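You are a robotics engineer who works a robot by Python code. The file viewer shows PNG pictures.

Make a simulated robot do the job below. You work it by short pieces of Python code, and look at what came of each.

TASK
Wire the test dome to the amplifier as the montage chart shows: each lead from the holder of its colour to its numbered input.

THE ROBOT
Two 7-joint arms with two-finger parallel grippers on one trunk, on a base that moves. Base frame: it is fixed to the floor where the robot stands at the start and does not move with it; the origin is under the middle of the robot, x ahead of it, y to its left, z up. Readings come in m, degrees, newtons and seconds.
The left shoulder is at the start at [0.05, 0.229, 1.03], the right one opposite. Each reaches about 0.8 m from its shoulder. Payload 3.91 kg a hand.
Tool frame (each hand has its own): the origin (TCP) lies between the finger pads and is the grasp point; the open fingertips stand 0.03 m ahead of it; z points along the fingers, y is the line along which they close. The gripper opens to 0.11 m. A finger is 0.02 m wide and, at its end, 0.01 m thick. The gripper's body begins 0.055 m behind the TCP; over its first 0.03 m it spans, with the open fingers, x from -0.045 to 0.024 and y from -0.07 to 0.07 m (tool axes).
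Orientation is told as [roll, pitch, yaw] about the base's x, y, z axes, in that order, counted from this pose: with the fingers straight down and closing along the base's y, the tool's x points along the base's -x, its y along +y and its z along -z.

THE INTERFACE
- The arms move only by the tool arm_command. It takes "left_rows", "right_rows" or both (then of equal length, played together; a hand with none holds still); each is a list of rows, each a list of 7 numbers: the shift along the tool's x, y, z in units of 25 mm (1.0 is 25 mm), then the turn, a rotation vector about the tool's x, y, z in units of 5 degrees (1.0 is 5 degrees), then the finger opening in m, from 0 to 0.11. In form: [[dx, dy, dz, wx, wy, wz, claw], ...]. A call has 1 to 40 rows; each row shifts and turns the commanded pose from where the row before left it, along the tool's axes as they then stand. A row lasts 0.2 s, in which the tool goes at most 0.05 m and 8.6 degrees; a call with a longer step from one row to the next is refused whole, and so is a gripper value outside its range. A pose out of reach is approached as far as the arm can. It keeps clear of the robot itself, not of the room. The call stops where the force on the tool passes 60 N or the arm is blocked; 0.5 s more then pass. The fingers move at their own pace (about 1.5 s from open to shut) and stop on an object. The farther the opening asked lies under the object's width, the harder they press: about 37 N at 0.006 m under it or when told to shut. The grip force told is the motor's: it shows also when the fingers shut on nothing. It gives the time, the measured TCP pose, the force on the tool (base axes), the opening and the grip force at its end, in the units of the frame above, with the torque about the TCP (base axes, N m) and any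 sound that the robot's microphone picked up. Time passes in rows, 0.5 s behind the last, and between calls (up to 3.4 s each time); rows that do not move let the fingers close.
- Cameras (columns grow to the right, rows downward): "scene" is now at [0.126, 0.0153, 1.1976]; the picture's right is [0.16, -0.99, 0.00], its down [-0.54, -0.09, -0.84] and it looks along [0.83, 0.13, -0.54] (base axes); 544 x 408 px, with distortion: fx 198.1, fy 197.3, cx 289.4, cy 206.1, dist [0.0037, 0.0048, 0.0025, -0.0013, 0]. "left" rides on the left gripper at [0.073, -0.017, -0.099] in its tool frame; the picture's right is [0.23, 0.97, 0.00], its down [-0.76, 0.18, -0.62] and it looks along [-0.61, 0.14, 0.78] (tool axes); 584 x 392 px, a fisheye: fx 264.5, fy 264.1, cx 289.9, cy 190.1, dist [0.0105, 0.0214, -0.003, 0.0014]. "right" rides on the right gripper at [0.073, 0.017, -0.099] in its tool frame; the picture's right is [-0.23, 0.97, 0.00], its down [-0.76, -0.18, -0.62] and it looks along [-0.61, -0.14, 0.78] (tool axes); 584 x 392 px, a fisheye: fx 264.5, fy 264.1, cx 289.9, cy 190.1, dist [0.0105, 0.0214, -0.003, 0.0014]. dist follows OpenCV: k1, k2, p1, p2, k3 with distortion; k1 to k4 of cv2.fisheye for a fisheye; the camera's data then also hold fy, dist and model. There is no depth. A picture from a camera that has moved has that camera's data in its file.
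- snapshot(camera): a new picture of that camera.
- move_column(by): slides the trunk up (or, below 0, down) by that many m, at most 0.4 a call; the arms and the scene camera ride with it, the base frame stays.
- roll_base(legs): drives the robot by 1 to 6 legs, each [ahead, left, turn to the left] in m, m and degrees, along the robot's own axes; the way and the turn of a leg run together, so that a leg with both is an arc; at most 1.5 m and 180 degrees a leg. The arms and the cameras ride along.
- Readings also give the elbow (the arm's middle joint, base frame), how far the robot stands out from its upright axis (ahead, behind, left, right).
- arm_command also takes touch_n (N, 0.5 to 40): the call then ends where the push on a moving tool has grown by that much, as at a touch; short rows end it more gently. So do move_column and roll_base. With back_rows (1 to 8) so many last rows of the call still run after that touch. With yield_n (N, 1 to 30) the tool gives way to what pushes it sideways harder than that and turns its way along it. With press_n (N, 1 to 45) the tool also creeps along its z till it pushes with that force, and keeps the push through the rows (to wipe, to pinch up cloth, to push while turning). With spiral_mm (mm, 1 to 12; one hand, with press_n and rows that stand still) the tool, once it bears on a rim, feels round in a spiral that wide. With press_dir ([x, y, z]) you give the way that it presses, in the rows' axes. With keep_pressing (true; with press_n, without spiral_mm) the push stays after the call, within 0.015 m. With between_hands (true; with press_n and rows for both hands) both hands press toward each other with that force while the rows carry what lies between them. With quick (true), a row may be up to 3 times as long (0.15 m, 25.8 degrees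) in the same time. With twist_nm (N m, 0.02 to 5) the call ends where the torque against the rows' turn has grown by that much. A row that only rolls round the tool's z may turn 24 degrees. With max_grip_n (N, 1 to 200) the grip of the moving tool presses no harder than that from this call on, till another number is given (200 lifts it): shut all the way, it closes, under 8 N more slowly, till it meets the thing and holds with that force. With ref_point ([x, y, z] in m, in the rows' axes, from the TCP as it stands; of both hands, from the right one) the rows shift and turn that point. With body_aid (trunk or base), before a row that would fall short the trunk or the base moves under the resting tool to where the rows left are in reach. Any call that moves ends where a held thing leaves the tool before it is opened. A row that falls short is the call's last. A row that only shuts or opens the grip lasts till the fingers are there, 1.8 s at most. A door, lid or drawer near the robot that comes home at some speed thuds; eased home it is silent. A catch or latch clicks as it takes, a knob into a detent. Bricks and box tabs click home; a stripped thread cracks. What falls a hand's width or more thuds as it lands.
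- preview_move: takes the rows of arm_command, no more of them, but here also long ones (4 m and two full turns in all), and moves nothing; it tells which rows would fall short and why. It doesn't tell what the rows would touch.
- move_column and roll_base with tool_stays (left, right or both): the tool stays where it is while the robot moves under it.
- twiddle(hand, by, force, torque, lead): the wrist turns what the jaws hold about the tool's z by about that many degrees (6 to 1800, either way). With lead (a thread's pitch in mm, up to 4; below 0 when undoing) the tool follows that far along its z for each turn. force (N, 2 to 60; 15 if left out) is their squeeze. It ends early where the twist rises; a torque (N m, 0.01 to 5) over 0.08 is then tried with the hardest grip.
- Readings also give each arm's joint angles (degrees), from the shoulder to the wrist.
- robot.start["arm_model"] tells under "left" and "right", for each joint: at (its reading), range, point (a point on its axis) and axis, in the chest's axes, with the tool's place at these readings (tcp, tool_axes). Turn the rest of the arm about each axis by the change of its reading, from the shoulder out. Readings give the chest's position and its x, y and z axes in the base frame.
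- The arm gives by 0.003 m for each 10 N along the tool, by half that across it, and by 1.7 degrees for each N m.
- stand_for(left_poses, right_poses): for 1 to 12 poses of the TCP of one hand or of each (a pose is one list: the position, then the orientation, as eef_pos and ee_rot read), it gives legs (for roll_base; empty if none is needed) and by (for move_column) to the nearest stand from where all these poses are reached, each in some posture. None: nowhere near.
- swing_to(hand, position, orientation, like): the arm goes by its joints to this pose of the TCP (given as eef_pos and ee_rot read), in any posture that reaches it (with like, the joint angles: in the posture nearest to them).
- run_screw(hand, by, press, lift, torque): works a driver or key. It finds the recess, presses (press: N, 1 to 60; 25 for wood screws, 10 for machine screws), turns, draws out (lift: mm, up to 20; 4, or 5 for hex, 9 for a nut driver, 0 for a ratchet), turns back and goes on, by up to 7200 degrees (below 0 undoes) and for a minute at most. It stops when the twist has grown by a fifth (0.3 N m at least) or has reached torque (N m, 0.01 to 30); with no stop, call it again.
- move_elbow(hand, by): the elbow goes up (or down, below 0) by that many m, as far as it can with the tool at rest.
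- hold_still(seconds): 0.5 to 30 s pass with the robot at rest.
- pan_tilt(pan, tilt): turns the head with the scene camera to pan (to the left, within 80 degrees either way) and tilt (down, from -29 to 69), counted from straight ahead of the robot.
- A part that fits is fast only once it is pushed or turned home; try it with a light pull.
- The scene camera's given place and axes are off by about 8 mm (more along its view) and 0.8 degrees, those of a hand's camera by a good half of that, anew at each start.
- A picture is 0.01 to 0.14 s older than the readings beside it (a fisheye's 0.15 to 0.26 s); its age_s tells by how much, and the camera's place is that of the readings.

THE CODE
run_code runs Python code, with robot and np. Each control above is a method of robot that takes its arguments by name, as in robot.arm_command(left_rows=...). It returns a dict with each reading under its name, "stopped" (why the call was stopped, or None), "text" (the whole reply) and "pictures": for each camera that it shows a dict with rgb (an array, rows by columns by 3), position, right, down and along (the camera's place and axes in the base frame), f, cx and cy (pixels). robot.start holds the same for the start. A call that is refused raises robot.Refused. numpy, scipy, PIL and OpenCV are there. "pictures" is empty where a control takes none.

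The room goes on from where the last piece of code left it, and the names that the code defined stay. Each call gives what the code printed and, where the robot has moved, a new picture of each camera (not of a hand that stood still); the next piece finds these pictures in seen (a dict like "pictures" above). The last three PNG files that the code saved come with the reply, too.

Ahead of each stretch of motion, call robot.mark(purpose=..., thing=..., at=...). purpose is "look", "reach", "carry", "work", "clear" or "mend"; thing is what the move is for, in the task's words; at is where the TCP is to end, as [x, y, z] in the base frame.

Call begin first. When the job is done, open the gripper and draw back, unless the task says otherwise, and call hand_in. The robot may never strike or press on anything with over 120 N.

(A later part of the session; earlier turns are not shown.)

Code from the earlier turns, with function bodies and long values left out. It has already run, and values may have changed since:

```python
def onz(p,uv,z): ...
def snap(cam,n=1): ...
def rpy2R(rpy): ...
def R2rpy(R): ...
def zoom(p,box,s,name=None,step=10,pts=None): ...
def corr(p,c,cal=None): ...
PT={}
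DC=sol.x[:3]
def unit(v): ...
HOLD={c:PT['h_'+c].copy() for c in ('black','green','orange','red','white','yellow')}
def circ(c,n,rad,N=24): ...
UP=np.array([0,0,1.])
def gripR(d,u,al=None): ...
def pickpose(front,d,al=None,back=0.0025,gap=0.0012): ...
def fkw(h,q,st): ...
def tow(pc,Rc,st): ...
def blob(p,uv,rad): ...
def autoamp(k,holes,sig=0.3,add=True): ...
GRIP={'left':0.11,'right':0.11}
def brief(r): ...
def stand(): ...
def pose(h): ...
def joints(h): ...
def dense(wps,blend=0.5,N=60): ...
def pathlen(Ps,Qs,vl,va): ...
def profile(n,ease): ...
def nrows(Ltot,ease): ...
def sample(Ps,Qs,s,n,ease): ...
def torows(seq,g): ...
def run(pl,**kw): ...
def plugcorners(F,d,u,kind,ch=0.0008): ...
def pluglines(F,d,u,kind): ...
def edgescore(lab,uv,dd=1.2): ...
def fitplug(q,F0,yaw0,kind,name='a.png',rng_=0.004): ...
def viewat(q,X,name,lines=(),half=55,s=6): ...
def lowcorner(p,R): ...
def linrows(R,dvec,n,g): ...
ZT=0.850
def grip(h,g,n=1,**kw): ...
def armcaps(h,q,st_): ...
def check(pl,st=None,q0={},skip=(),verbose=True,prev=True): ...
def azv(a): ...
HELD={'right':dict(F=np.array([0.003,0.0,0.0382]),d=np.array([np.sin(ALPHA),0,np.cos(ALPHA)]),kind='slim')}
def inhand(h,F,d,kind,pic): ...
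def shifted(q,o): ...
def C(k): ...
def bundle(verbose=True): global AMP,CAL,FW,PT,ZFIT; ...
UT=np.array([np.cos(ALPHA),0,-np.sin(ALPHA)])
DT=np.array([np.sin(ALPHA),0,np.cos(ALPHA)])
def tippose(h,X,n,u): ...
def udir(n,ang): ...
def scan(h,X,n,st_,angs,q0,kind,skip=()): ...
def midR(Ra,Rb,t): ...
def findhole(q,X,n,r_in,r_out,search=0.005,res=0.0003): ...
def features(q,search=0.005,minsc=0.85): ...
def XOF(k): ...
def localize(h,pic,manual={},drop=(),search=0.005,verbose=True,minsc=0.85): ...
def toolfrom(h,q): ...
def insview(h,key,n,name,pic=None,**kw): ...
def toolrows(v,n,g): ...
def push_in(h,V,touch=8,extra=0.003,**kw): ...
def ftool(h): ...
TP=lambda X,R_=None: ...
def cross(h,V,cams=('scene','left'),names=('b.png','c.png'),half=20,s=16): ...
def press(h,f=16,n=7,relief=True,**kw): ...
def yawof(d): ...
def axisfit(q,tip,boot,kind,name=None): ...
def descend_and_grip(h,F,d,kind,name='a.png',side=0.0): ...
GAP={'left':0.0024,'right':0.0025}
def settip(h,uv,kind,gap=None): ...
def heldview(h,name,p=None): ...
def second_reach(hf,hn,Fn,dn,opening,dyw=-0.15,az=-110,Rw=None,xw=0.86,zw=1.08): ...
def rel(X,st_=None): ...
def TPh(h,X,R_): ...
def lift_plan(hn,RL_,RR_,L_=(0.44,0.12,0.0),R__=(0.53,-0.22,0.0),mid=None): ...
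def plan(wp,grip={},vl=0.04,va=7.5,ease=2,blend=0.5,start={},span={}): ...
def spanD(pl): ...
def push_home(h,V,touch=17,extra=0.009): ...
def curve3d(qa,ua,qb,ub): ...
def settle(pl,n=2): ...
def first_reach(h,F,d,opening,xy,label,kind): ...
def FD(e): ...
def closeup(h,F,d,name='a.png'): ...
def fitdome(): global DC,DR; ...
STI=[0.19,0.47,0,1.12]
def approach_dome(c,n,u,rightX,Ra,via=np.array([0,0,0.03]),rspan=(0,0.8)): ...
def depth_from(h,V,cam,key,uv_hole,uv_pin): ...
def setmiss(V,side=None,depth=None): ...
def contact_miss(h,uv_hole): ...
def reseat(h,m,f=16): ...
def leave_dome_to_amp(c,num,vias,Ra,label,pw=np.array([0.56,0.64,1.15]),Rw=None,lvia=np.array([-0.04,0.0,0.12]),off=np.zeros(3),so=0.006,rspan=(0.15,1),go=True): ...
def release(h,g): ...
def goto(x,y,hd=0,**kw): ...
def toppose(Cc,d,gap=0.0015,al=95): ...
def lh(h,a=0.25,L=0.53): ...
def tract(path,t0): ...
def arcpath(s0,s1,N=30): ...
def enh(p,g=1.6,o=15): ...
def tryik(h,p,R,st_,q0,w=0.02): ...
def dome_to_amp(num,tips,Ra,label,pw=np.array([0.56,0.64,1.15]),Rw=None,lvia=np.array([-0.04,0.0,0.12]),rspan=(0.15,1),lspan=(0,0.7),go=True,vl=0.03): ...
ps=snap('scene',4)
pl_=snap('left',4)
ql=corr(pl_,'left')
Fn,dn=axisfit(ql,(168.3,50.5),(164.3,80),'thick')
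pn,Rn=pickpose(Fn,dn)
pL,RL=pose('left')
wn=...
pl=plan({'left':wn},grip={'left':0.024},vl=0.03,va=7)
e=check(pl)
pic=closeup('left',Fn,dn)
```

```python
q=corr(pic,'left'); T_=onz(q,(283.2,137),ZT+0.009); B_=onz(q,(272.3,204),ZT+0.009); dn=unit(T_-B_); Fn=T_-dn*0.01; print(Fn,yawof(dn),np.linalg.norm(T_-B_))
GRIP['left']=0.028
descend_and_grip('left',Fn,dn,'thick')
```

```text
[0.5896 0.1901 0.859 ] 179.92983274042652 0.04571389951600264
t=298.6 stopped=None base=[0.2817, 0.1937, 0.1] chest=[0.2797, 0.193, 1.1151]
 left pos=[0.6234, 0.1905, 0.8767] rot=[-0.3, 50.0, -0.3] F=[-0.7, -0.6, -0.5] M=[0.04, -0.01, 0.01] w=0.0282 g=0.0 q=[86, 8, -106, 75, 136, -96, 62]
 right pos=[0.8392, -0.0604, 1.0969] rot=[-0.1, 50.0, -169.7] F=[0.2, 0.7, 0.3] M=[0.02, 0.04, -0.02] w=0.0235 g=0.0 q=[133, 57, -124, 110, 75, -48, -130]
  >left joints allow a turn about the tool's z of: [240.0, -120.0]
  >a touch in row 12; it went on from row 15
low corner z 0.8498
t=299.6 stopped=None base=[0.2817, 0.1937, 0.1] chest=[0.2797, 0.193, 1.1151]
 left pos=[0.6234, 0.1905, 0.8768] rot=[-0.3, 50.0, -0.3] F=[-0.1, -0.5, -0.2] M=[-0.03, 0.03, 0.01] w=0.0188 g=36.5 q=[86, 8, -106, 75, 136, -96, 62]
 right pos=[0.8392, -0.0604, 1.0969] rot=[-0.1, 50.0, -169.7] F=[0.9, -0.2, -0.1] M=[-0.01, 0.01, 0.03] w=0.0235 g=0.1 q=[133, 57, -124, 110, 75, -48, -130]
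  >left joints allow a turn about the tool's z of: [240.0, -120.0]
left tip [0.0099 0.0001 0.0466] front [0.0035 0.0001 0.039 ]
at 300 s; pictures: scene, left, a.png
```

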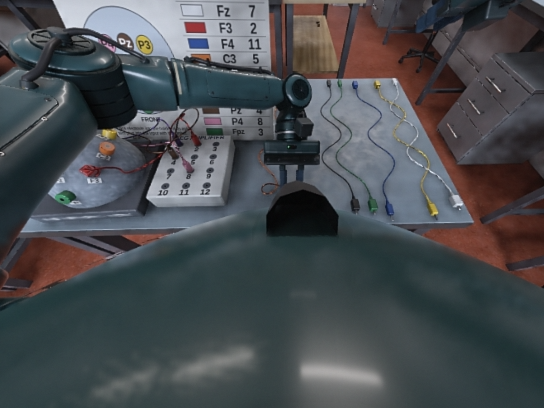

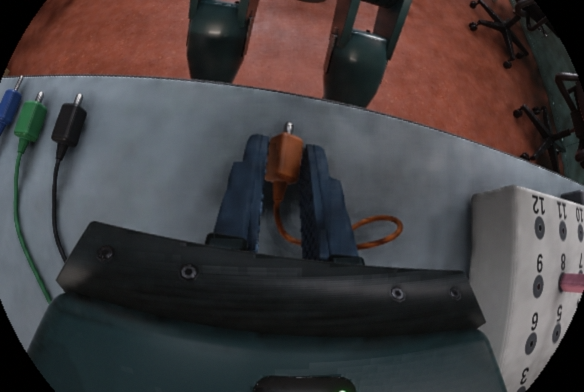

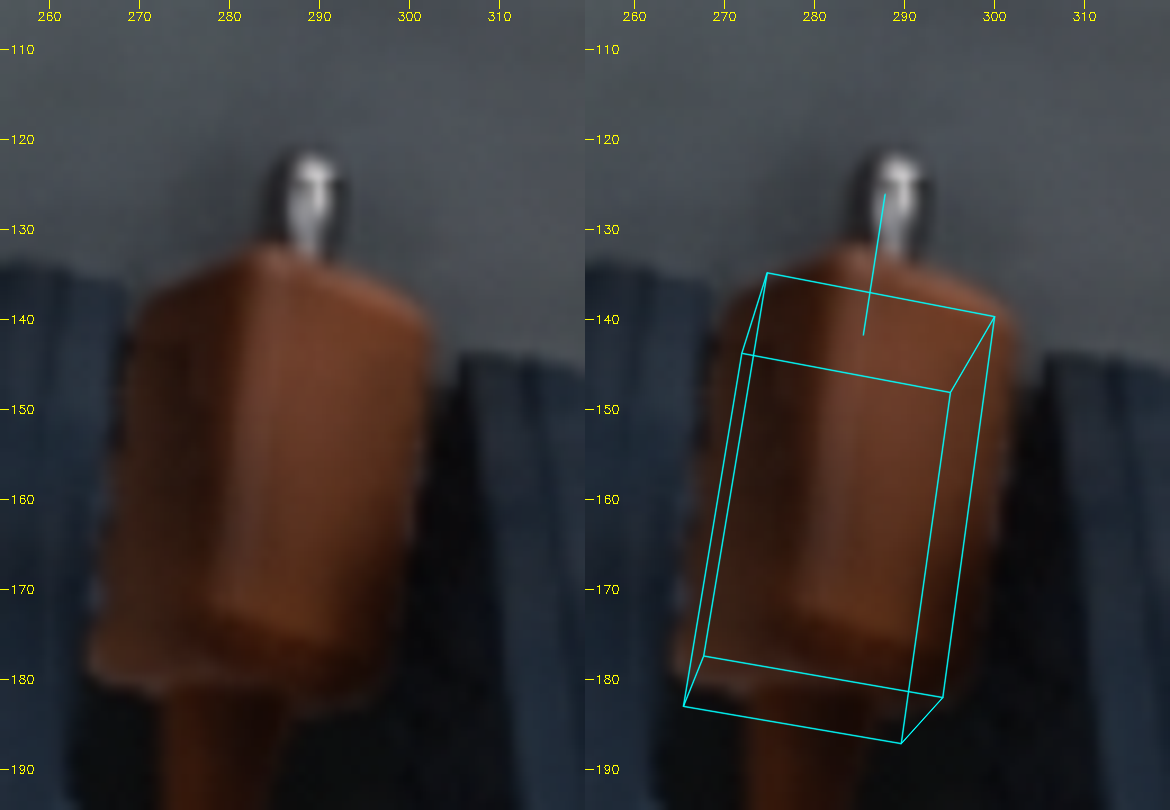

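```python
settip('left',(289.2,121.3),'thick',gap=GAP['left']-0.0025)
c='orange'; n=unit(HOLD[c]-DC); print(n)
scan('left',HOLD[c],n,STI,range(-80,100,20),np.array([110,30,-100,90,100,-80,40.]),'thick',('h'+c,))
for az in (-150,-130,-110,-90,-70):
    Ra=gripR([0,0,-1],azv(az)); tryik('right',*TPh('right',PT[5]-[0,0,0.014],Ra),STI,[90,30,-90,90,80,-70,60],0.022)
```

```text
left tip [0.0131 0.0002 0.0465] front [0.0067 0.0002 0.0388]
[ 0.0501 -0.6574  0.7518]
-40 q [ 102.    6. -105.   55.  122. -107.  -68.] m8 wrist [0.76 0.51 1.16] cam [0.74 0.59 1.08] {'fing': (0.018, 'dome'), 'body': (0.076, 'hbrown'), 'cam': (0.068, 'hbrown'), 'arm': (0.11, 'hbrown')}
-20 q [ 104.   15. -101.   73.  115.  -96.  -45.] m19 wrist [0.72 0.52 1.18] cam [0.7  0.6  1.09] {'fing': (0.018, 'dome'), 'body': (0.074, 'hbrown'), 'cam': (0.082, 'hbrown'), 'arm': (0.116, 'hbrown')}
0 q [105.  21. -99.  87. 104. -88. -20.] m27 wrist [0.67 0.53 1.19] cam [0.65 0.6  1.1 ] {'fing': (0.018, 'dome'), 'body': (0.071, 'hbrown'), 'cam': (0.103, 'hblack'), 'arm': (0.129, 'hblack')}
20 q [ 108.   22. -100.   99.   92.  -85.    5.] m30 wrist [0.62 0.52 1.18] cam [0.6  0.59 1.09] {'fing': (0.018, 'dome'), 'body': (0.057, 'hred'), 'cam': (0.098, 'hred'), 'arm': (0.115, 'hred')}
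40 q [ 111.   19. -105.  106.   82.  -85.   31.] m30 wrist [0.58 0.49 1.16] cam [0.56 0.56 1.07] {'fing': (0.018, 'dome'), 'body': (0.046, 'hred'), 'cam': (0.08, 'hred'), 'arm': (0.101, 'hred')}
60 q [ 115.   12. -111.  108.   76.  -89.   56.] m26 wrist [0.55 0.46 1.14] cam [0.54 0.53 1.04] {'fing': (0.018, 'dome'), 'body': (0.042, 'hred'), 'cam': (0.071, 'hred'), 'arm': (0.091, 'hred')}
80 q [ 117.    2. -118.  105.   76.  -95.   79.] m20 wrist [0.54 0.43 1.11] cam [0.53 0.49 1.01] {'fing': (0.018, 'dome'), 'body': (0.041, 'hred'), 'cam': (0.067, 'hred'), 'arm': (0.087, 'hred')}
right [0.684 0.398 0.926] [ -0. -40.  30.] [ 72.  41. -79. 117.  49. -67.  49.] 0.000 0.0 m 27.0 {'fing': (-0.003, 'a8'), 'body': (0.043, 'a8'), 'cam': (0.045, 'amp'), 'arm': (0.088, 'a8')}
right [0.689 0.392 0.926] [  0. -40.  50.] [ 66.  44. -70. 111.  65. -60.  15.] 0.000 0.0 m 33.0 {'fing': (0.002, 'a8'), 'body': (0.047, 'a8'), 'cam': (0.048, 'amp'), 'arm': (0.095, 'a8')}
right [0.696 0.388 0.926] [  0. -40.  70.] [ 65.  42. -66. 101.  85. -61. -19.] 0.000 0.0 m 43.0 {'fing': (0.002, 'amp'), 'body': (0.055, 'a8'), 'cam': (0.067, 'amp'), 'arm': (0.102, 'amp')}
right [0.704 0.386 0.926] [  0. -40.  90.] [ 68.  37. -66.  88. 101. -71. -48.] 0.000 0.0 m 44.0 {'fing': (0.002, 'amp'), 'body': (0.058, 'amp'), 'cam': (0.082, 'amp'), 'arm': (0.104, 'amp')}
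right [0.713 0.388 0.926] [ -0. -40. 110.] [ 73.  30. -70.  72. 111. -83. -72.] 0.000 0.0 m 32.0 {'fing': (0.002, 'amp'), 'body': (0.055, 'chart'), 'cam': (0.074, 'chart'), 'arm': (0.093, 'chart')}
at 300 s; pictures: none, as the robot has not moved
```

```python
u=udir(n,15); Ri=gripR(-n,u); p,R=pose('left'); print(R2rpy(Ri))
R1=rpy2R([0,15,-15]); 
wl=[(p+[0.0,0,0.07],R),(np.array([0.585,0.135,1.10]),midR(R,R1,0.7)),(np.array([0.545,0.095,1.205]),R1)]
pl=plan({'left':wl},vl=0.03,va=7); e=check(pl)
pl2=plan({'left':[(np.array([0.60,0.22,1.12]),midR(R1,Ri,0.5)),TPh('left',[0.62,0.36,0.99],Ri)]},start={'left':wl[-1]},vl=0.03,va=7); check(pl2,q0=e,prev=False)
```

```text
[  9.8259   0.2643 -74.2024]
left rows 14 marg 8 err 0.000 q [ 128.   -6.  -80.   75.  141. -107.   78.] {'fing': (0.01, 'table', 0), 'body': (0.037, 'table', 0), 'cam': (0.137, 'table', 0), 'arm': (0.065, 'chart', 0)}
arm-arm 0.097 at 10
preview: every row is in reach
left rows 13 marg 9 err 0.000 q [120.  46. -97. 131. 105. -90.   9.] {'fing': (0.097, 'a8', 12), 'body': (0.17, 'a8', 12), 'cam': (0.175, 'hred', 12), 'arm': (0.2, 'hred', 12)}
arm-arm 0.113 at 0
at 300 s; pictures: scene
```

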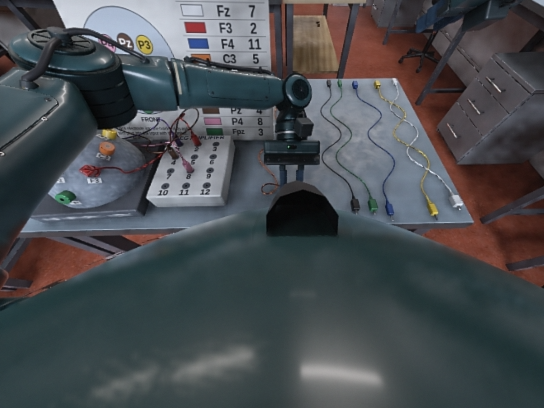

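```python
robot.mark(purpose="carry",thing="orange lead, drawn away from the chart",at=wl[-1][0].tolist())
r=run(settle(pl,1))
pr=snap('right',4); zoom(enh(pr,1.3),(110,120,260,290),7,'a.png')
```

```text
t=303.0 stopped=None base=[0.2817, 0.1937, 0.1] chest=[0.2797, 0.1931, 1.1147]
 left pos=[0.5476, 0.0952, 1.2056] rot=[0.3, 15.0, -14.7] F=[-0.1, 0.0, 0.0] M=[-0.03, -0.03, 0.0] w=0.0188 g=37.1 q=[129, -6, -81, 74, 142, -107, 77]
 right pos=[0.8392, -0.0603, 1.0969] rot=[0.0, 50.0, -169.7] F=[-0.2, -0.2, -0.4] M=[-0.01, -0.01, -0.01] w=0.0235 g=0.1 q=[133, 57, -124, 110, 76, -48, -130]
  >left joints allow a turn about the tool's z of: [250.0, -110.0]
at 303 s; pictures: scene, left, a.png
```

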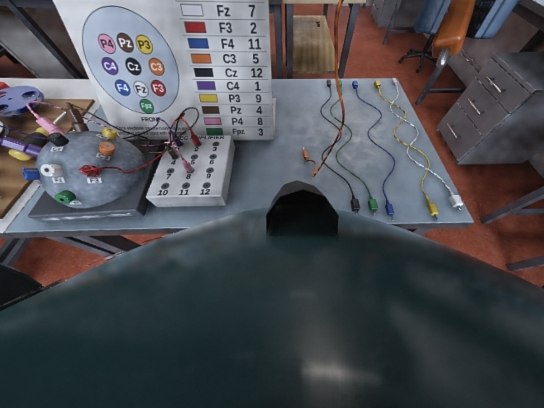

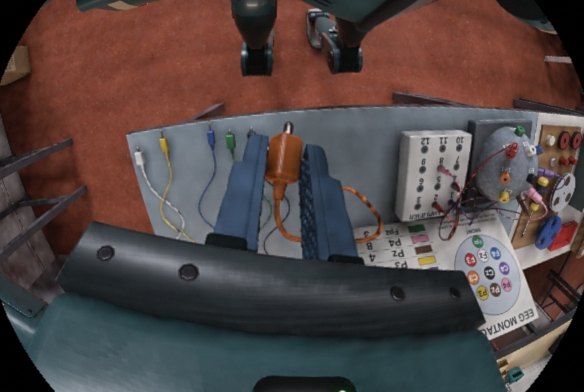

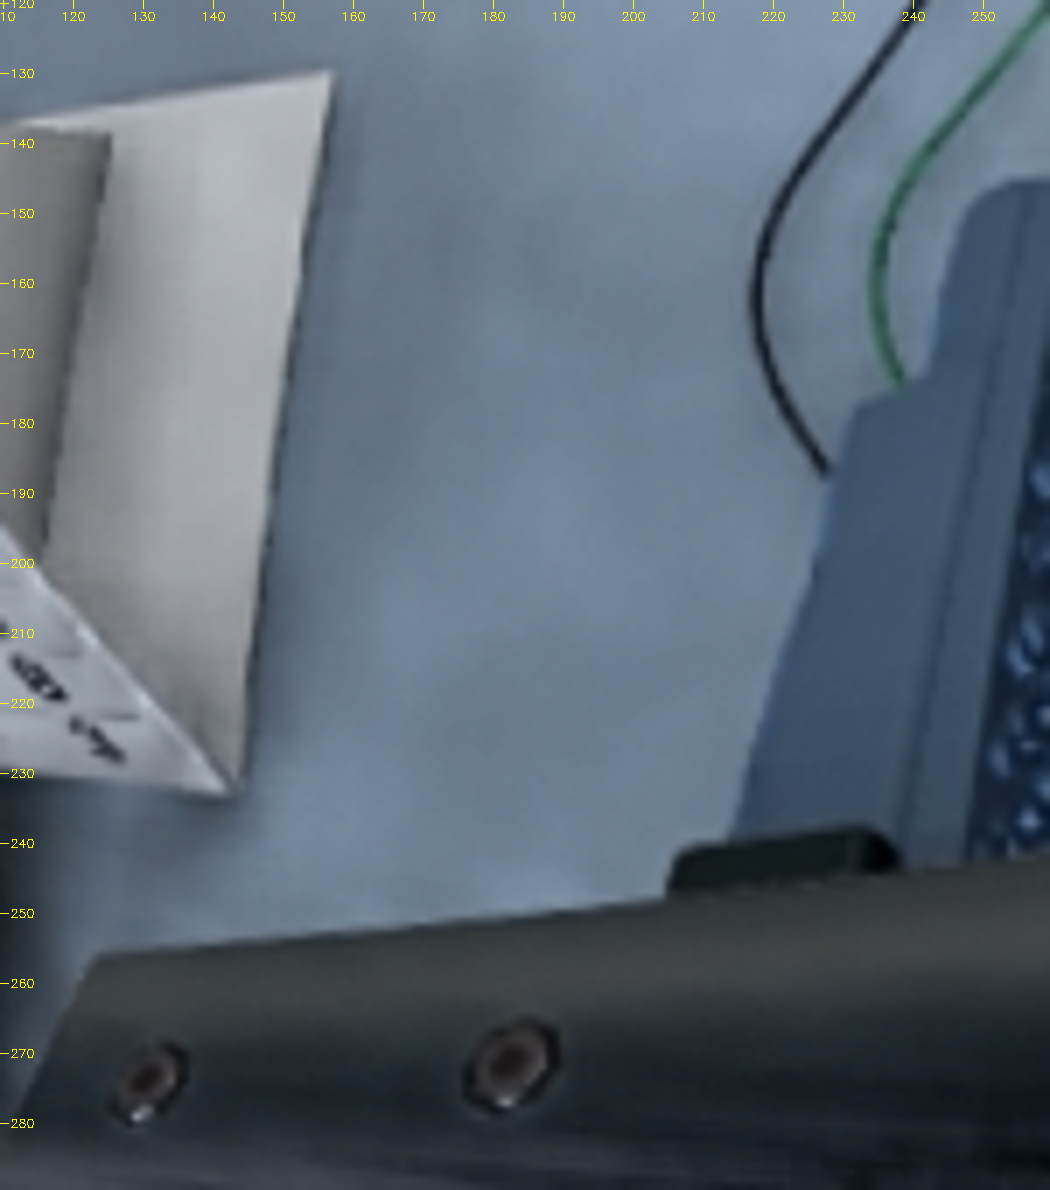

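```python
ps=snap('scene',6); qs=corr(ps,'scene'); zoom(enh(qs),(285,125,350,190),14,'a.png',step=5)
```

```text
at 303 s; pictures: a.png
```

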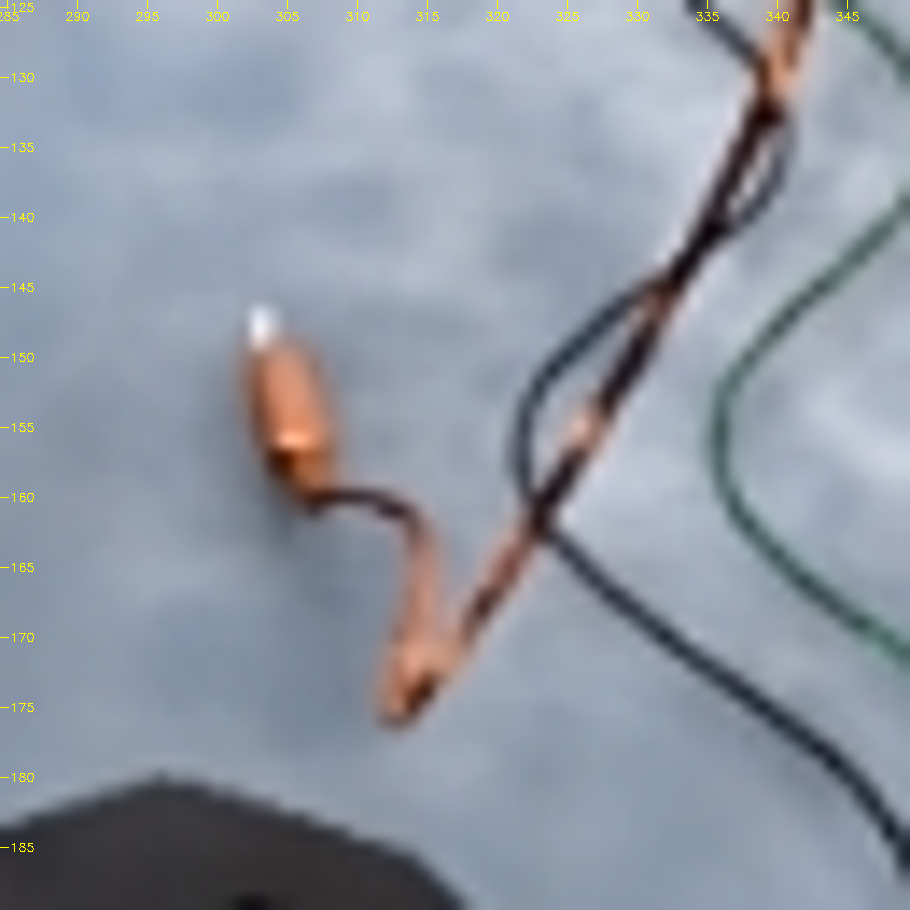

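```python
F,d=axisfit(qs,(303,146.5),(306.5,160.5),'slim'); pg,Rg=pickpose(F,d); pL,RL=pose('left'); pR,RR=pose('right')
wl=[(np.array([0.555,0.24,1.14]),midR(RL,Ri,0.55)),TPh('left',[0.575,0.40,1.02],Ri)]
wr=[(pg+np.array([-0.005,-0.05,0.11]),Rg),(pg+np.array([-0.003,0,0.03]),Rg)]
pl=plan({'left':wl,'right':wr},grip={'right':0.026},vl=0.03,va=7,span={'left':(0,0.75),'right':(0.3,1)}); e=check(pl)
tryik('right',pg,Rg,stand(),e['right'],0.024)
```

```text
plug front [0.764  0.1567 0.8555] yaw 8.6 len 0.0493
left rows 19 marg 6 err 0.000 q [126.  56. -93. 138. 114. -95.   7.] {'fing': (0.132, 'a8', 14), 'body': (0.184, 'hred', 14), 'cam': (0.195, 'hred', 14), 'arm': (0.22, 'hred', 13)}
right rows 19 marg 11 err 0.000 q [  82.   29. -100.  125.   26.  -85.  -85.] {'fing': (0.031, 'table', 18), 'body': (0.059, 'table', 18), 'cam': (0.158, 'table', 18), 'arm': (0.105, 'table', 18)}
arm-arm 0.116 at 0
preview: every row is in reach
right [0.732 0.152 0.878] [   0.   50. -171.] [ 70.  29. -94. 123.  18. -86. -91.] 0.000 0.0 m 21.0 {'fing': (0.001, 'table'), 'body': (0.029, 'table'), 'cam': (0.128, 'table'), 'arm': (0.075, 'table')}
at 303 s; pictures: scene
```

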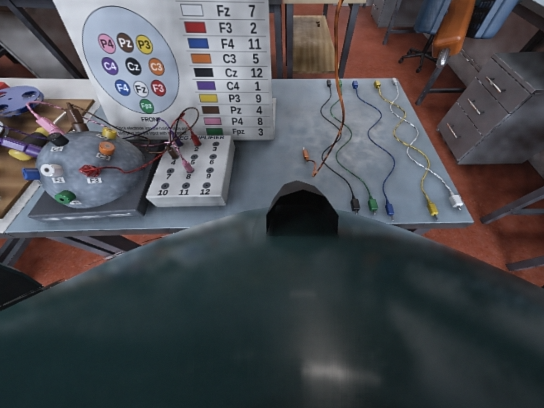

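```python
robot.mark(purpose="reach",thing="orange lead's plug",at=pg.round(3).tolist())
r=run(settle(pl,1)); pic=closeup('right',F,d)
```

```text
t=307.5 stopped=None base=[0.2817, 0.1937, 0.1] chest=[0.2797, 0.1928, 1.1147]
 left pos=[0.5684, 0.3837, 1.0668] rot=[9.7, 0.6, -74.2] F=[0.9, 0.0, 0.2] M=[0.0, 0.0, 0.01] w=0.0188 g=37.4 q=[110, 55, -76, 138, 112, -103, 12]
 right pos=[0.7299, 0.1562, 0.9076] rot=[0.0, 50.2, -171.4] F=[0.6, -0.1, 0.3] M=[0.03, -0.01, 0.0] w=0.0259 g=0.1 q=[105, 20, -122, 125, 33, -74, -64]
  >left joints allow a turn about the tool's z of: [180.0, -170.0]
  >right joints allow a turn about the tool's z of: [330.0, -140.0]
at 307 s; pictures: scene, right, left, a.png
```

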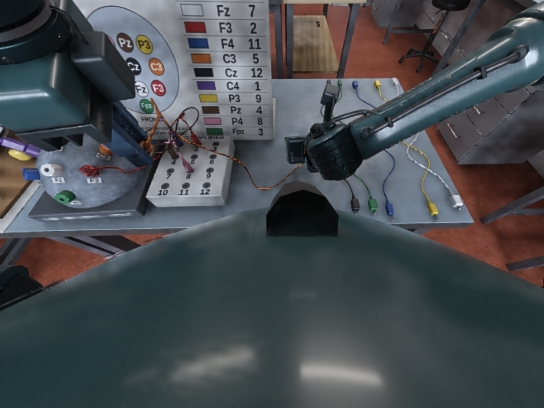

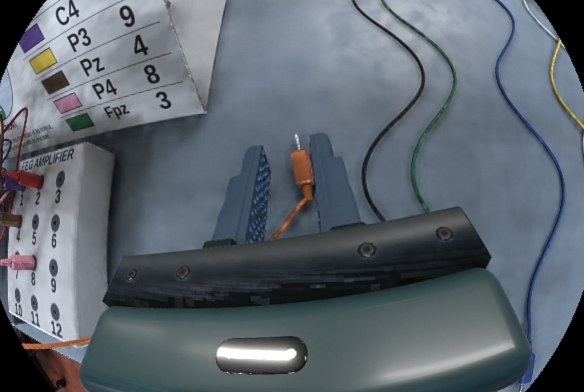

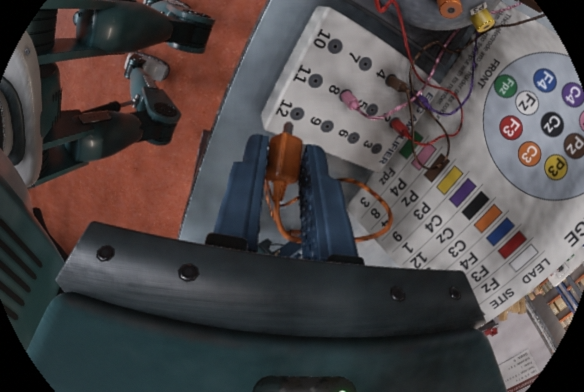

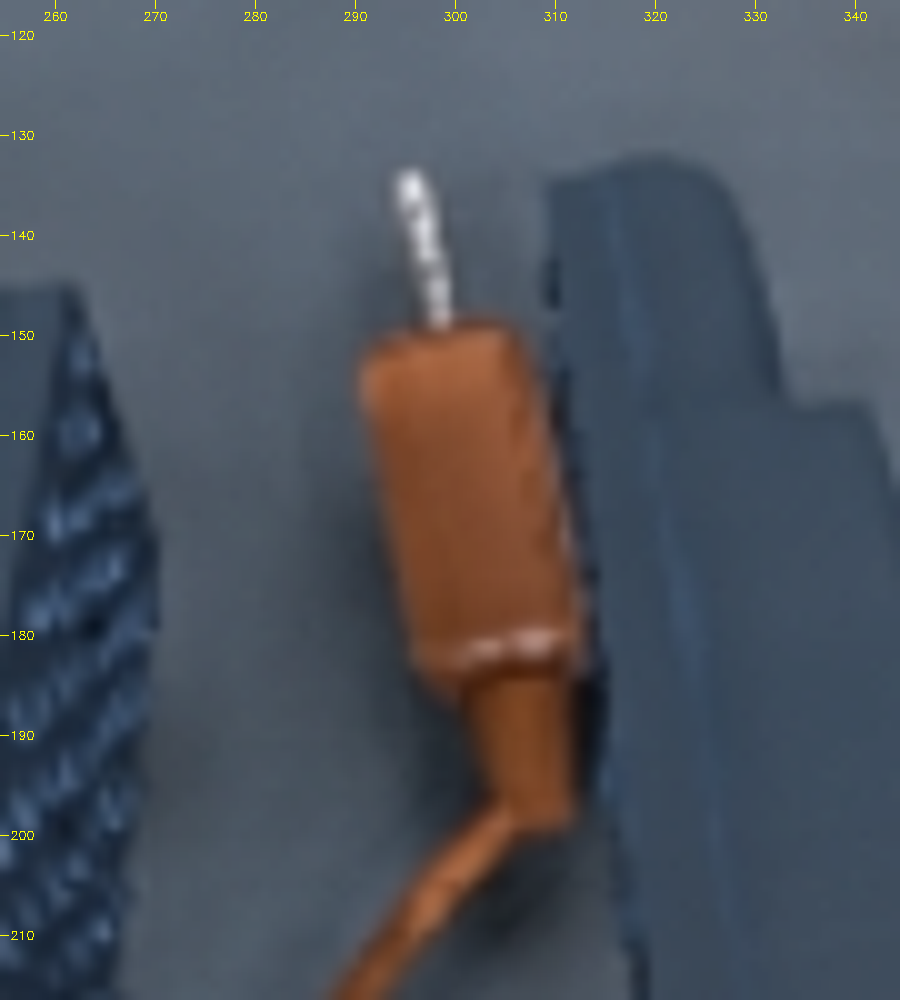

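```python
F,d=axisfit(corr(pic,'right'),(295.3,133.5),(308,199),'slim')
descend_and_grip('right',F,d,'slim')
```

```text
plug front [0.7647 0.1561 0.8555] yaw 10.2 len 0.0492
t=310.6 stopped=None base=[0.2817, 0.1937, 0.1] chest=[0.2797, 0.193, 1.1147]
 left pos=[0.5684, 0.3838, 1.0666] rot=[9.7, 0.5, -74.1] F=[-0.2, 0.6, 0.6] M=[-0.05, 0.01, -0.01] w=0.0188 g=36.5 q=[110, 55, -76, 138, 112, -103, 12]
 right pos=[0.733, 0.1513, 0.8784] rot=[-0.1, 49.6, -169.9] F=[0.6, 0.9, -0.2] M=[0.01, -0.02, 0.01] w=0.0259 g=0.0 q=[101, 20, -125, 123, 28, -71, -64]
  >right joints allow a turn about the tool's z of: [320.0, -130.0]
  >a touch in row 10; it went on from row 15
low corner z 0.8513
t=311.6 stopped=None base=[0.2817, 0.1937, 0.1] chest=[0.2797, 0.193, 1.1147]
 left pos=[0.5683, 0.3838, 1.0666] rot=[9.7, 0.5, -74.1] F=[0.2, 0.2, -0.8] M=[0.0, 0.01, 0.01] w=0.0188 g=36.9 q=[110, 55, -76, 138, 112, -103, 12]
 right pos=[0.7333, 0.1517, 0.8796] rot=[-0.1, 49.7, -170.0] F=[1.0, 0.4, 1.8] M=[0.04, -0.07, -0.03] w=0.011 g=36.9 q=[101, 20, -125, 123, 28, -71, -64]
  >right joints allow a turn about the tool's z of: [320.0, -130.0]
right tip [ 0.0116 -0.0001  0.0511] front [ 0.0026 -0.0001  0.0403]
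at 312 s; pictures: scene, right, a.png
```

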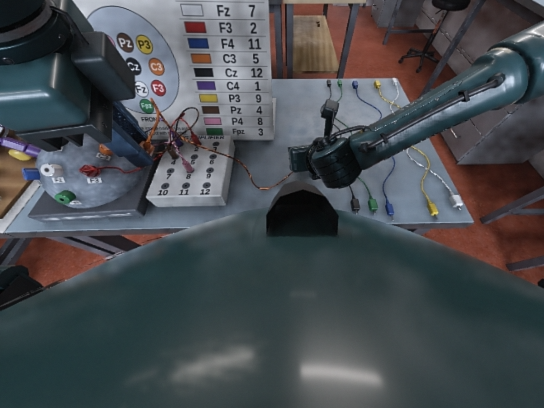

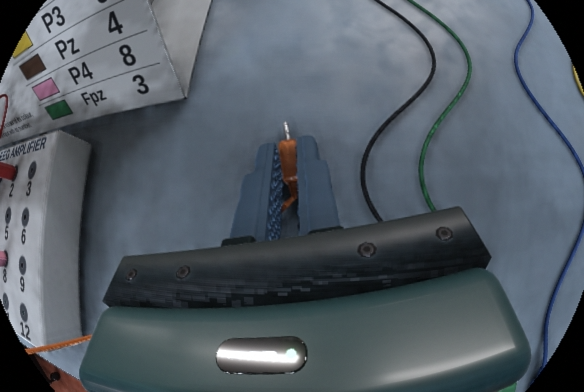

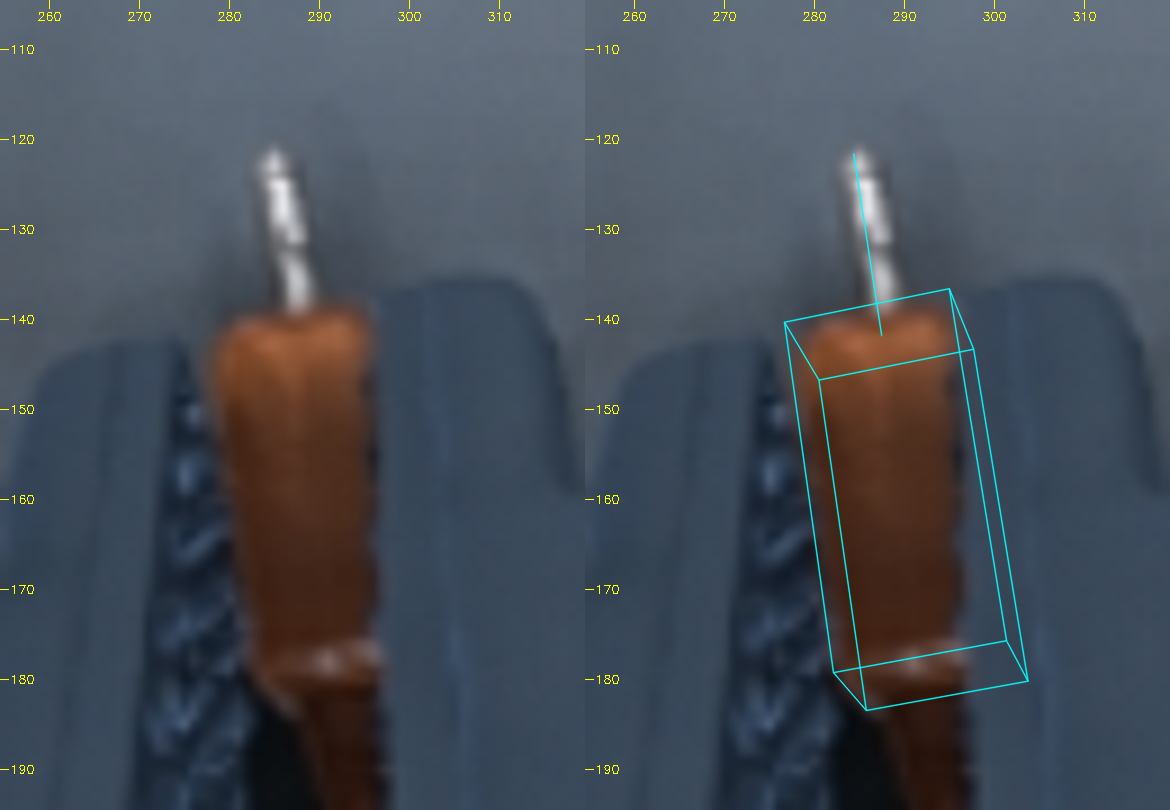

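```python
settip('right',(284.6,121.3),'slim')
Ra=gripR([0,0,-1],azv(-100))
pl=lift_plan('right',Ri,Ra,L_=(0.41,0.07,0),R__=(0.50,-0.20,0)); e=check(pl); spanD(pl)
```

```text
right tip [0.0116 0.0001 0.0511] front [0.0026 0.0001 0.0404]
turn [-10.2432 -58.2157 118.2177]
right rows 23 marg 19 err 0.000 q [100.  53. -69.  84. 122. -90. -40.] {'fing': (0.012, 'table', 0), 'body': (0.04, 'table', 0), 'cam': (0.139, 'table', 0), 'arm': (0.086, 'table', 0)}
left rows 23 marg 6 err 0.000 q [130.  22. -96.  95. 118. -96.  -2.] {'fing': (0.136, 'a8', 0), 'body': (0.189, 'hred', 0), 'cam': (0.199, 'hred', 0), 'arm': (0.207, 'hred', 0)}
arm-arm 0.152 at 3
preview: every row is in reach
plug distance [0.35 0.35 0.33 0.32 0.31 0.31 0.31 0.3  0.3  0.3  0.3  0.3  0.29 0.29 0.29 0.29 0.29 0.29 0.28 0.28 0.28 0.28 0.28 0.28]
at 312 s; pictures: scene
```

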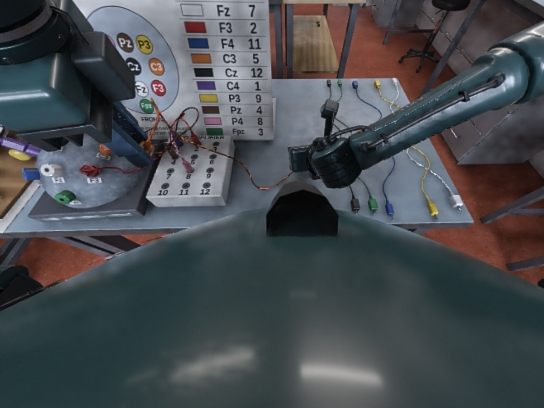

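```python
robot.mark(purpose="carry",thing="orange lead's electrode to holder C3",at=tippose('left',HOLD[c],n,u)[0].round(3).tolist())
r=run(pl); r=goto(*STI[:3])
ps=snap('scene',3); zoom(enh(ps,1.3,5),(185,0,415,190),6,'a.png')
```

```text
t=316.5 stopped=None base=[0.2817, 0.1937, 0.1] chest=[0.2798, 0.193, 1.1147]
 left pos=[0.6878, 0.2483, 1.1594] rot=[9.9, 0.5, -74.2] F=[0.5, -0.4, 0.5] M=[0.03, 0.03, 0.0] w=0.0188 g=36.6 q=[124, 22, -88, 95, 113, -101, 1]
 right pos=[0.774, -0.0263, 1.1623] rot=[-0.3, -39.9, 80.0] F=[0.0, -0.1, 0.0] M=[-0.02, -0.03, 0.0] w=0.011 g=37.1 q=[119, 55, -96, 85, 134, -81, -46]
  >left joints allow a turn about the tool's z of: [170.0, -200.0]
  >right joints allow a turn about the tool's z of: [230.0, -130.0]
t=319.8 stopped=None base=[0.1822, 0.4643, 0.4] chest=[0.1869, 0.4639, 1.1143]
 left pos=[0.5938, 0.5219, 1.1598] rot=[10.0, 0.4, -73.7] F=[-0.4, 0.7, 0.0] M=[-0.03, 0.01, -0.01] w=0.0187 g=36.8 q=[124, 22, -88, 95, 113, -101, 1]
 right pos=[0.6836, 0.2476, 1.1623] rot=[-0.3, -39.9, 80.3] F=[0.8, -0.2, -0.2] M=[0.03, 0.03, 0.0] w=0.011 g=36.8 q=[119, 55, -96, 85, 134, -81, -46]
at 320 s; pictures: scene, right, left, a.png
```

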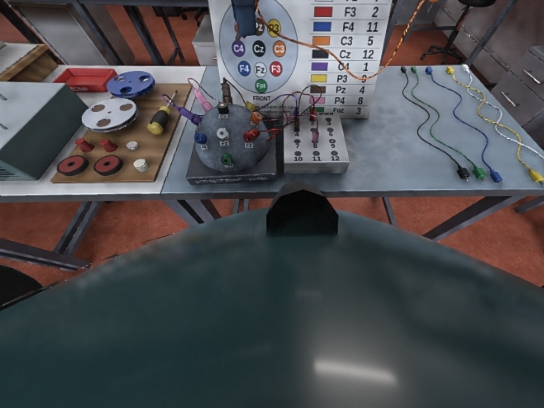

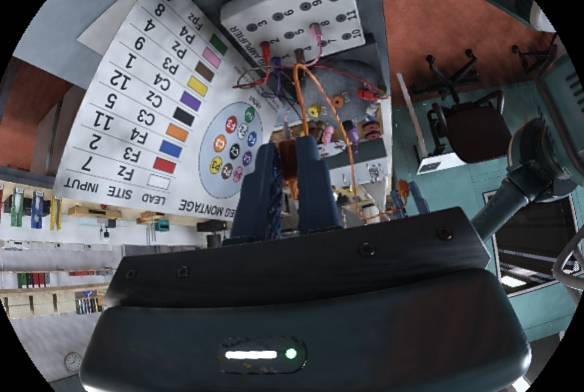

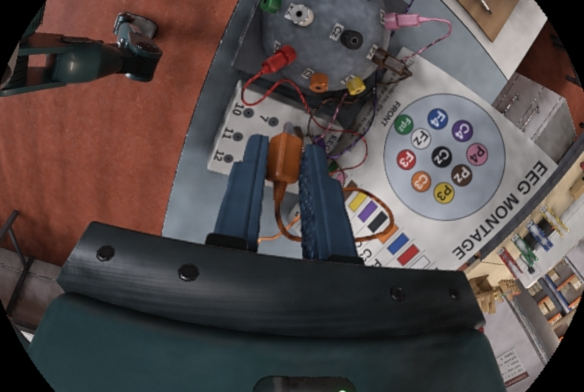

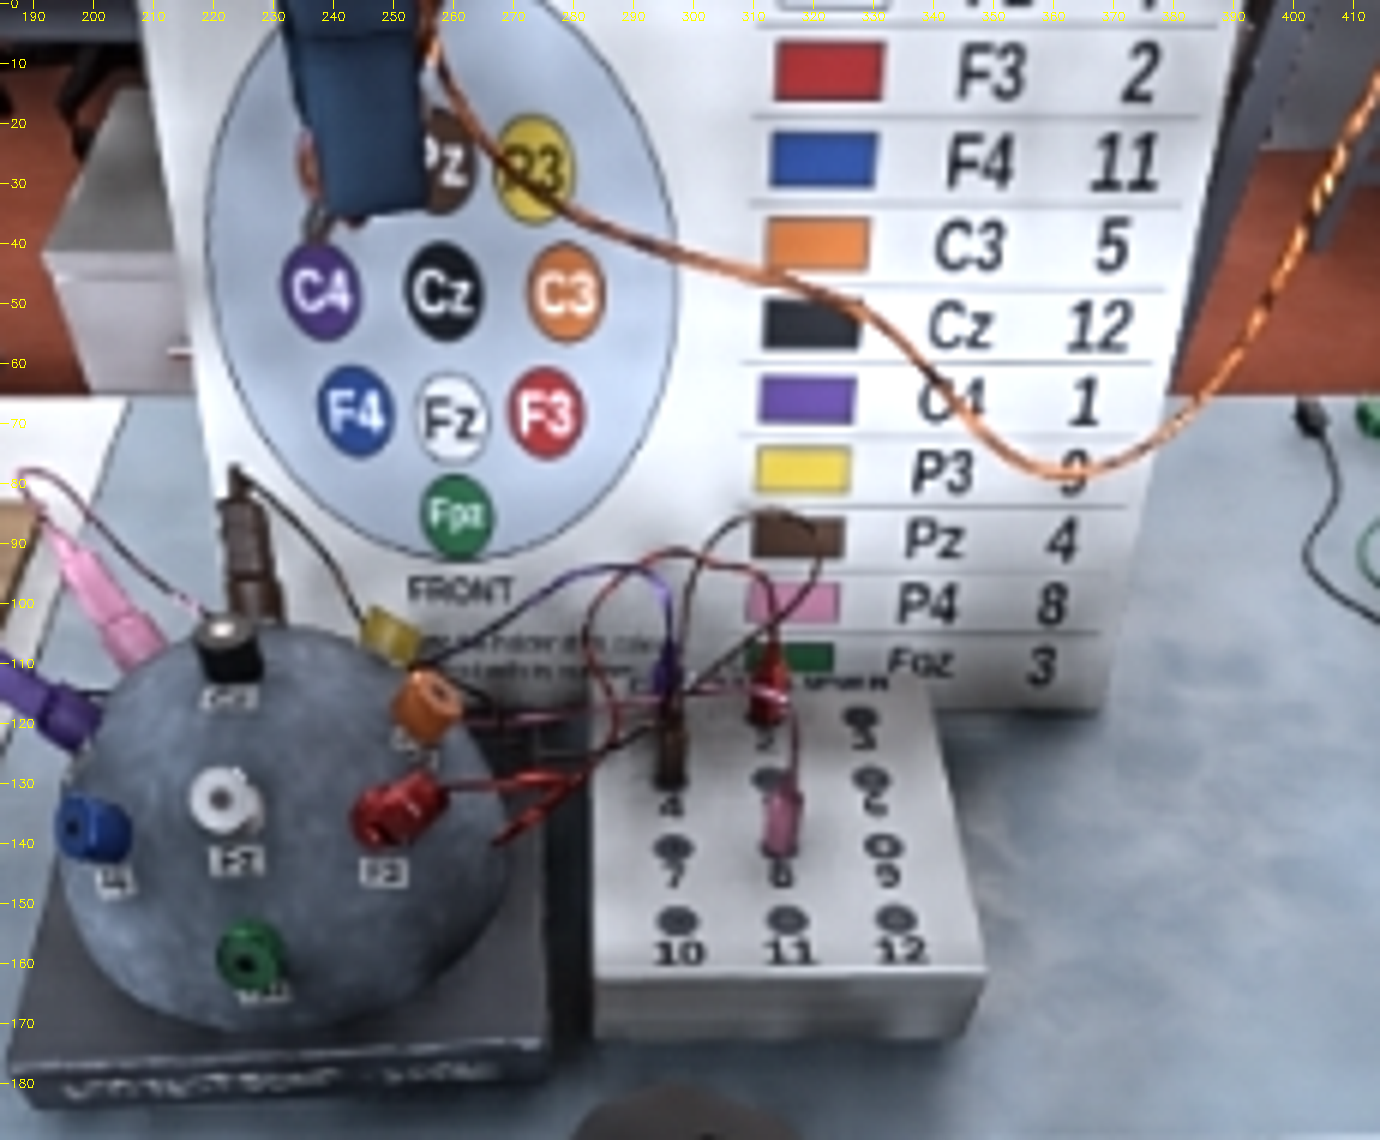

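```python
r=approach_dome(c,n,u,[0.76,0.27,1.11],Ra)
V=insview('left','h_'+c,n,'a.png',minsc=0.75)
```

```text
left rows 9 marg 20 err 0.000 q [109.  20. -99.  93.  98. -87.  -3.] {'fing': (0.022, 'horange', 8), 'body': (0.074, 'hred', 8), 'cam': (0.113, 'hred', 8), 'arm': (0.133, 'hred', 8)}
right rows 9 marg 22 err 0.000 q [101.  42. -71.  63. 119. -93. -49.] {'fing': (0.166, 'chart', 7), 'body': (0.16, 'chart', 7), 'cam': (0.232, 'chart', 7), 'arm': (0.226, 'chart', 7)}
arm-arm 0.168 at 4
preview: every row is in reach
plug distance [0.28 0.27 0.27 0.26 0.25 0.25 0.26 0.29 0.3  0.31]
t=322.2 stopped=None base=[0.1821, 0.4646, 0.4] chest=[0.1869, 0.4639, 1.1146]
 left pos=[0.6653, 0.5203, 1.0096] rot=[10.0, 0.4, -73.7] F=[0.3, 0.3, 0.3] M=[0.01, 0.01, 0.02] w=0.0187 g=37.1 q=[108, 21, -98, 94, 97, -87, -2]
 right pos=[0.7581, 0.247, 1.1571] rot=[-0.3, -39.9, 80.3] F=[-0.5, 0.3, 0.5] M=[0.03, -0.05, -0.01] w=0.011 g=37.7 q=[114, 42, -96, 62, 135, -84, -56]
  >left joints allow a turn about the tool's z of: [170.0, -190.0]
  >right joints allow a turn about the tool's z of: [240.0, -120.0]
left off mm [0.1 0.5 0.5] [-0.01 -0.01  0.03] {3: [-0.0, 0.0], 9: [-0.0, 0.1], 10: [-0.1, -0.1], 11: [0.0, 0.0], 12: [0.0, 0.1], 'h_orange': [-0.0, 0.0], 'h_yellow': [0.1, -0.1]}
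box (249, 77, 329, 157) s 8
standoff 0.0066 miss side 0.4 depth -2.0 tilt 0.1
at 322 s; pictures: scene, right, left, a.png
```

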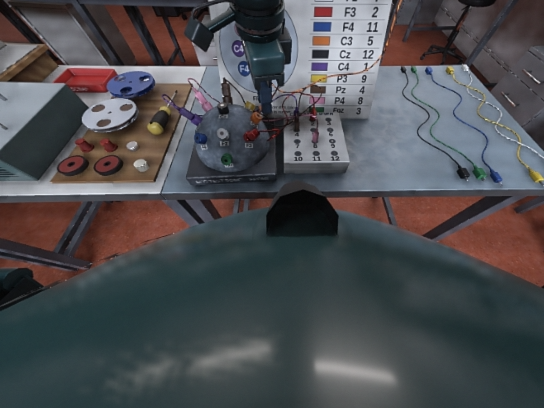

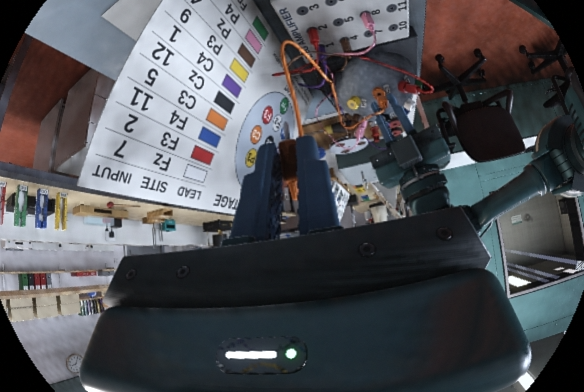

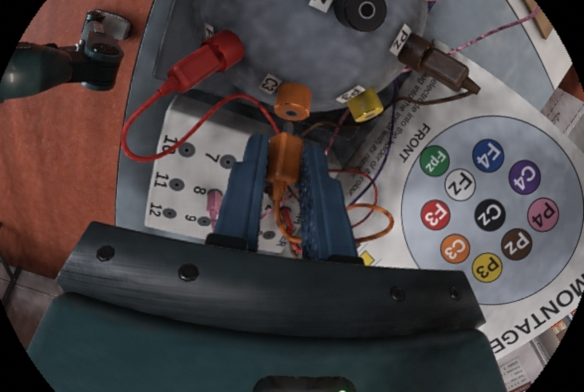

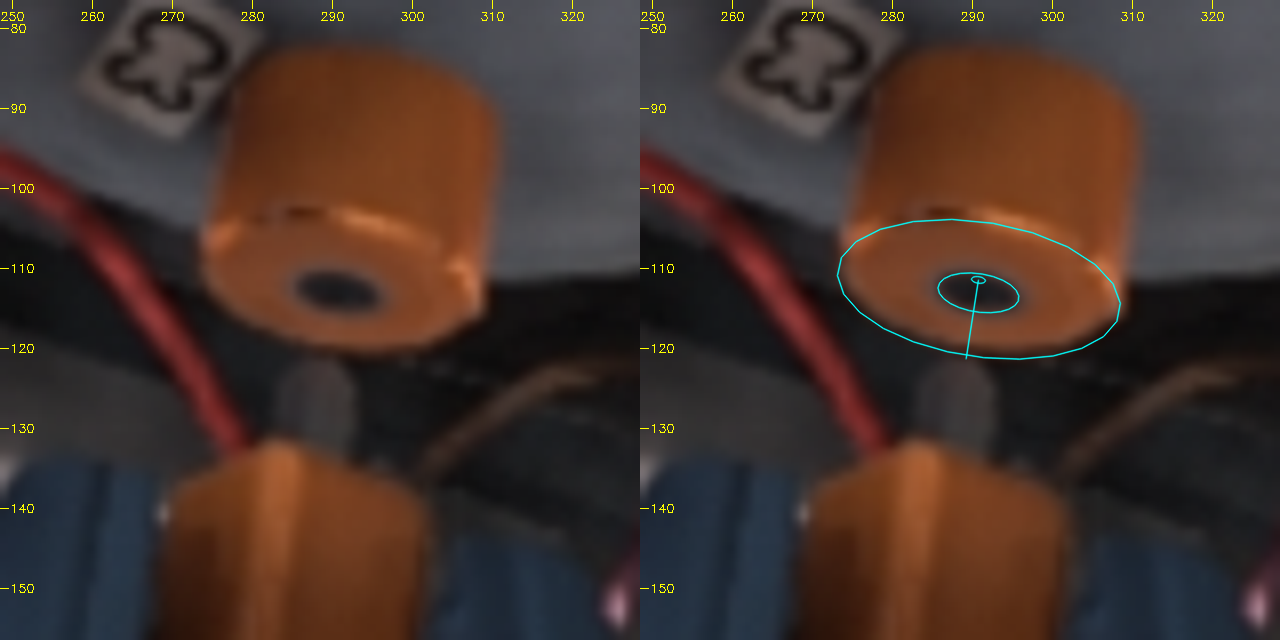

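```python
def cross2(h,V,key,n,cams,half=18,s=18):
    for cam,nm in zip(cams,('b.png','c.png')):
        q,_,_=localize(cam,snap(cam,8),minsc=0.75,drop=(key,))
        viewat(enh(q,1.6,5),V['T'],nm,pluglines(V['p']+V['R']@HELD[h]['F'],V['R']@DT,V['R']@UT,HELD[h]['kind'])[-1:]+[np.array([V['T'],V['T']-V['R']@DT*0.01]),circ(XOF(key),n,0.0105 if isinstance(key,str) else 0.0074),circ(XOF(key),n,0.003)],half=half,s=s)
cross2('left',V,'h_orange',n,('scene','right'))
```

```text
scene off mm [-0.   0.1 -0.3] [-0.02  0.03  0.01] {3: [-0.0, -0.2], 5: [0.4, 0.1], 6: [-0.0, 0.1], 7: [0.1, -0.1], 9: [-0.1, 0.0], 10: [-0.2, -0.1], 11: [-0.1, 0.1], 12: [-0.1, -0.0], 'h_green': [-0.0, 0.0], 'h_white': [-0.1, -0.0], 'h_blue': [0.2, 0.2]}
box (240, 94, 276, 130) s 18
right off mm [-0.2 -1.1 -0.4] [-0.1   0.03  0.01] {3: [-0.1, -0.1], 5: [0.2, -0.2], 7: [0.3, -0.2], 10: [-0.1, 0.0], 11: [-0.2, -0.2], 'h_white': [-0.2, 0.3], 'h_yellow': [0.1, 0.2]}
box (362, 78, 398, 114) s 18
at 322 s; pictures: b.png, c.png
```

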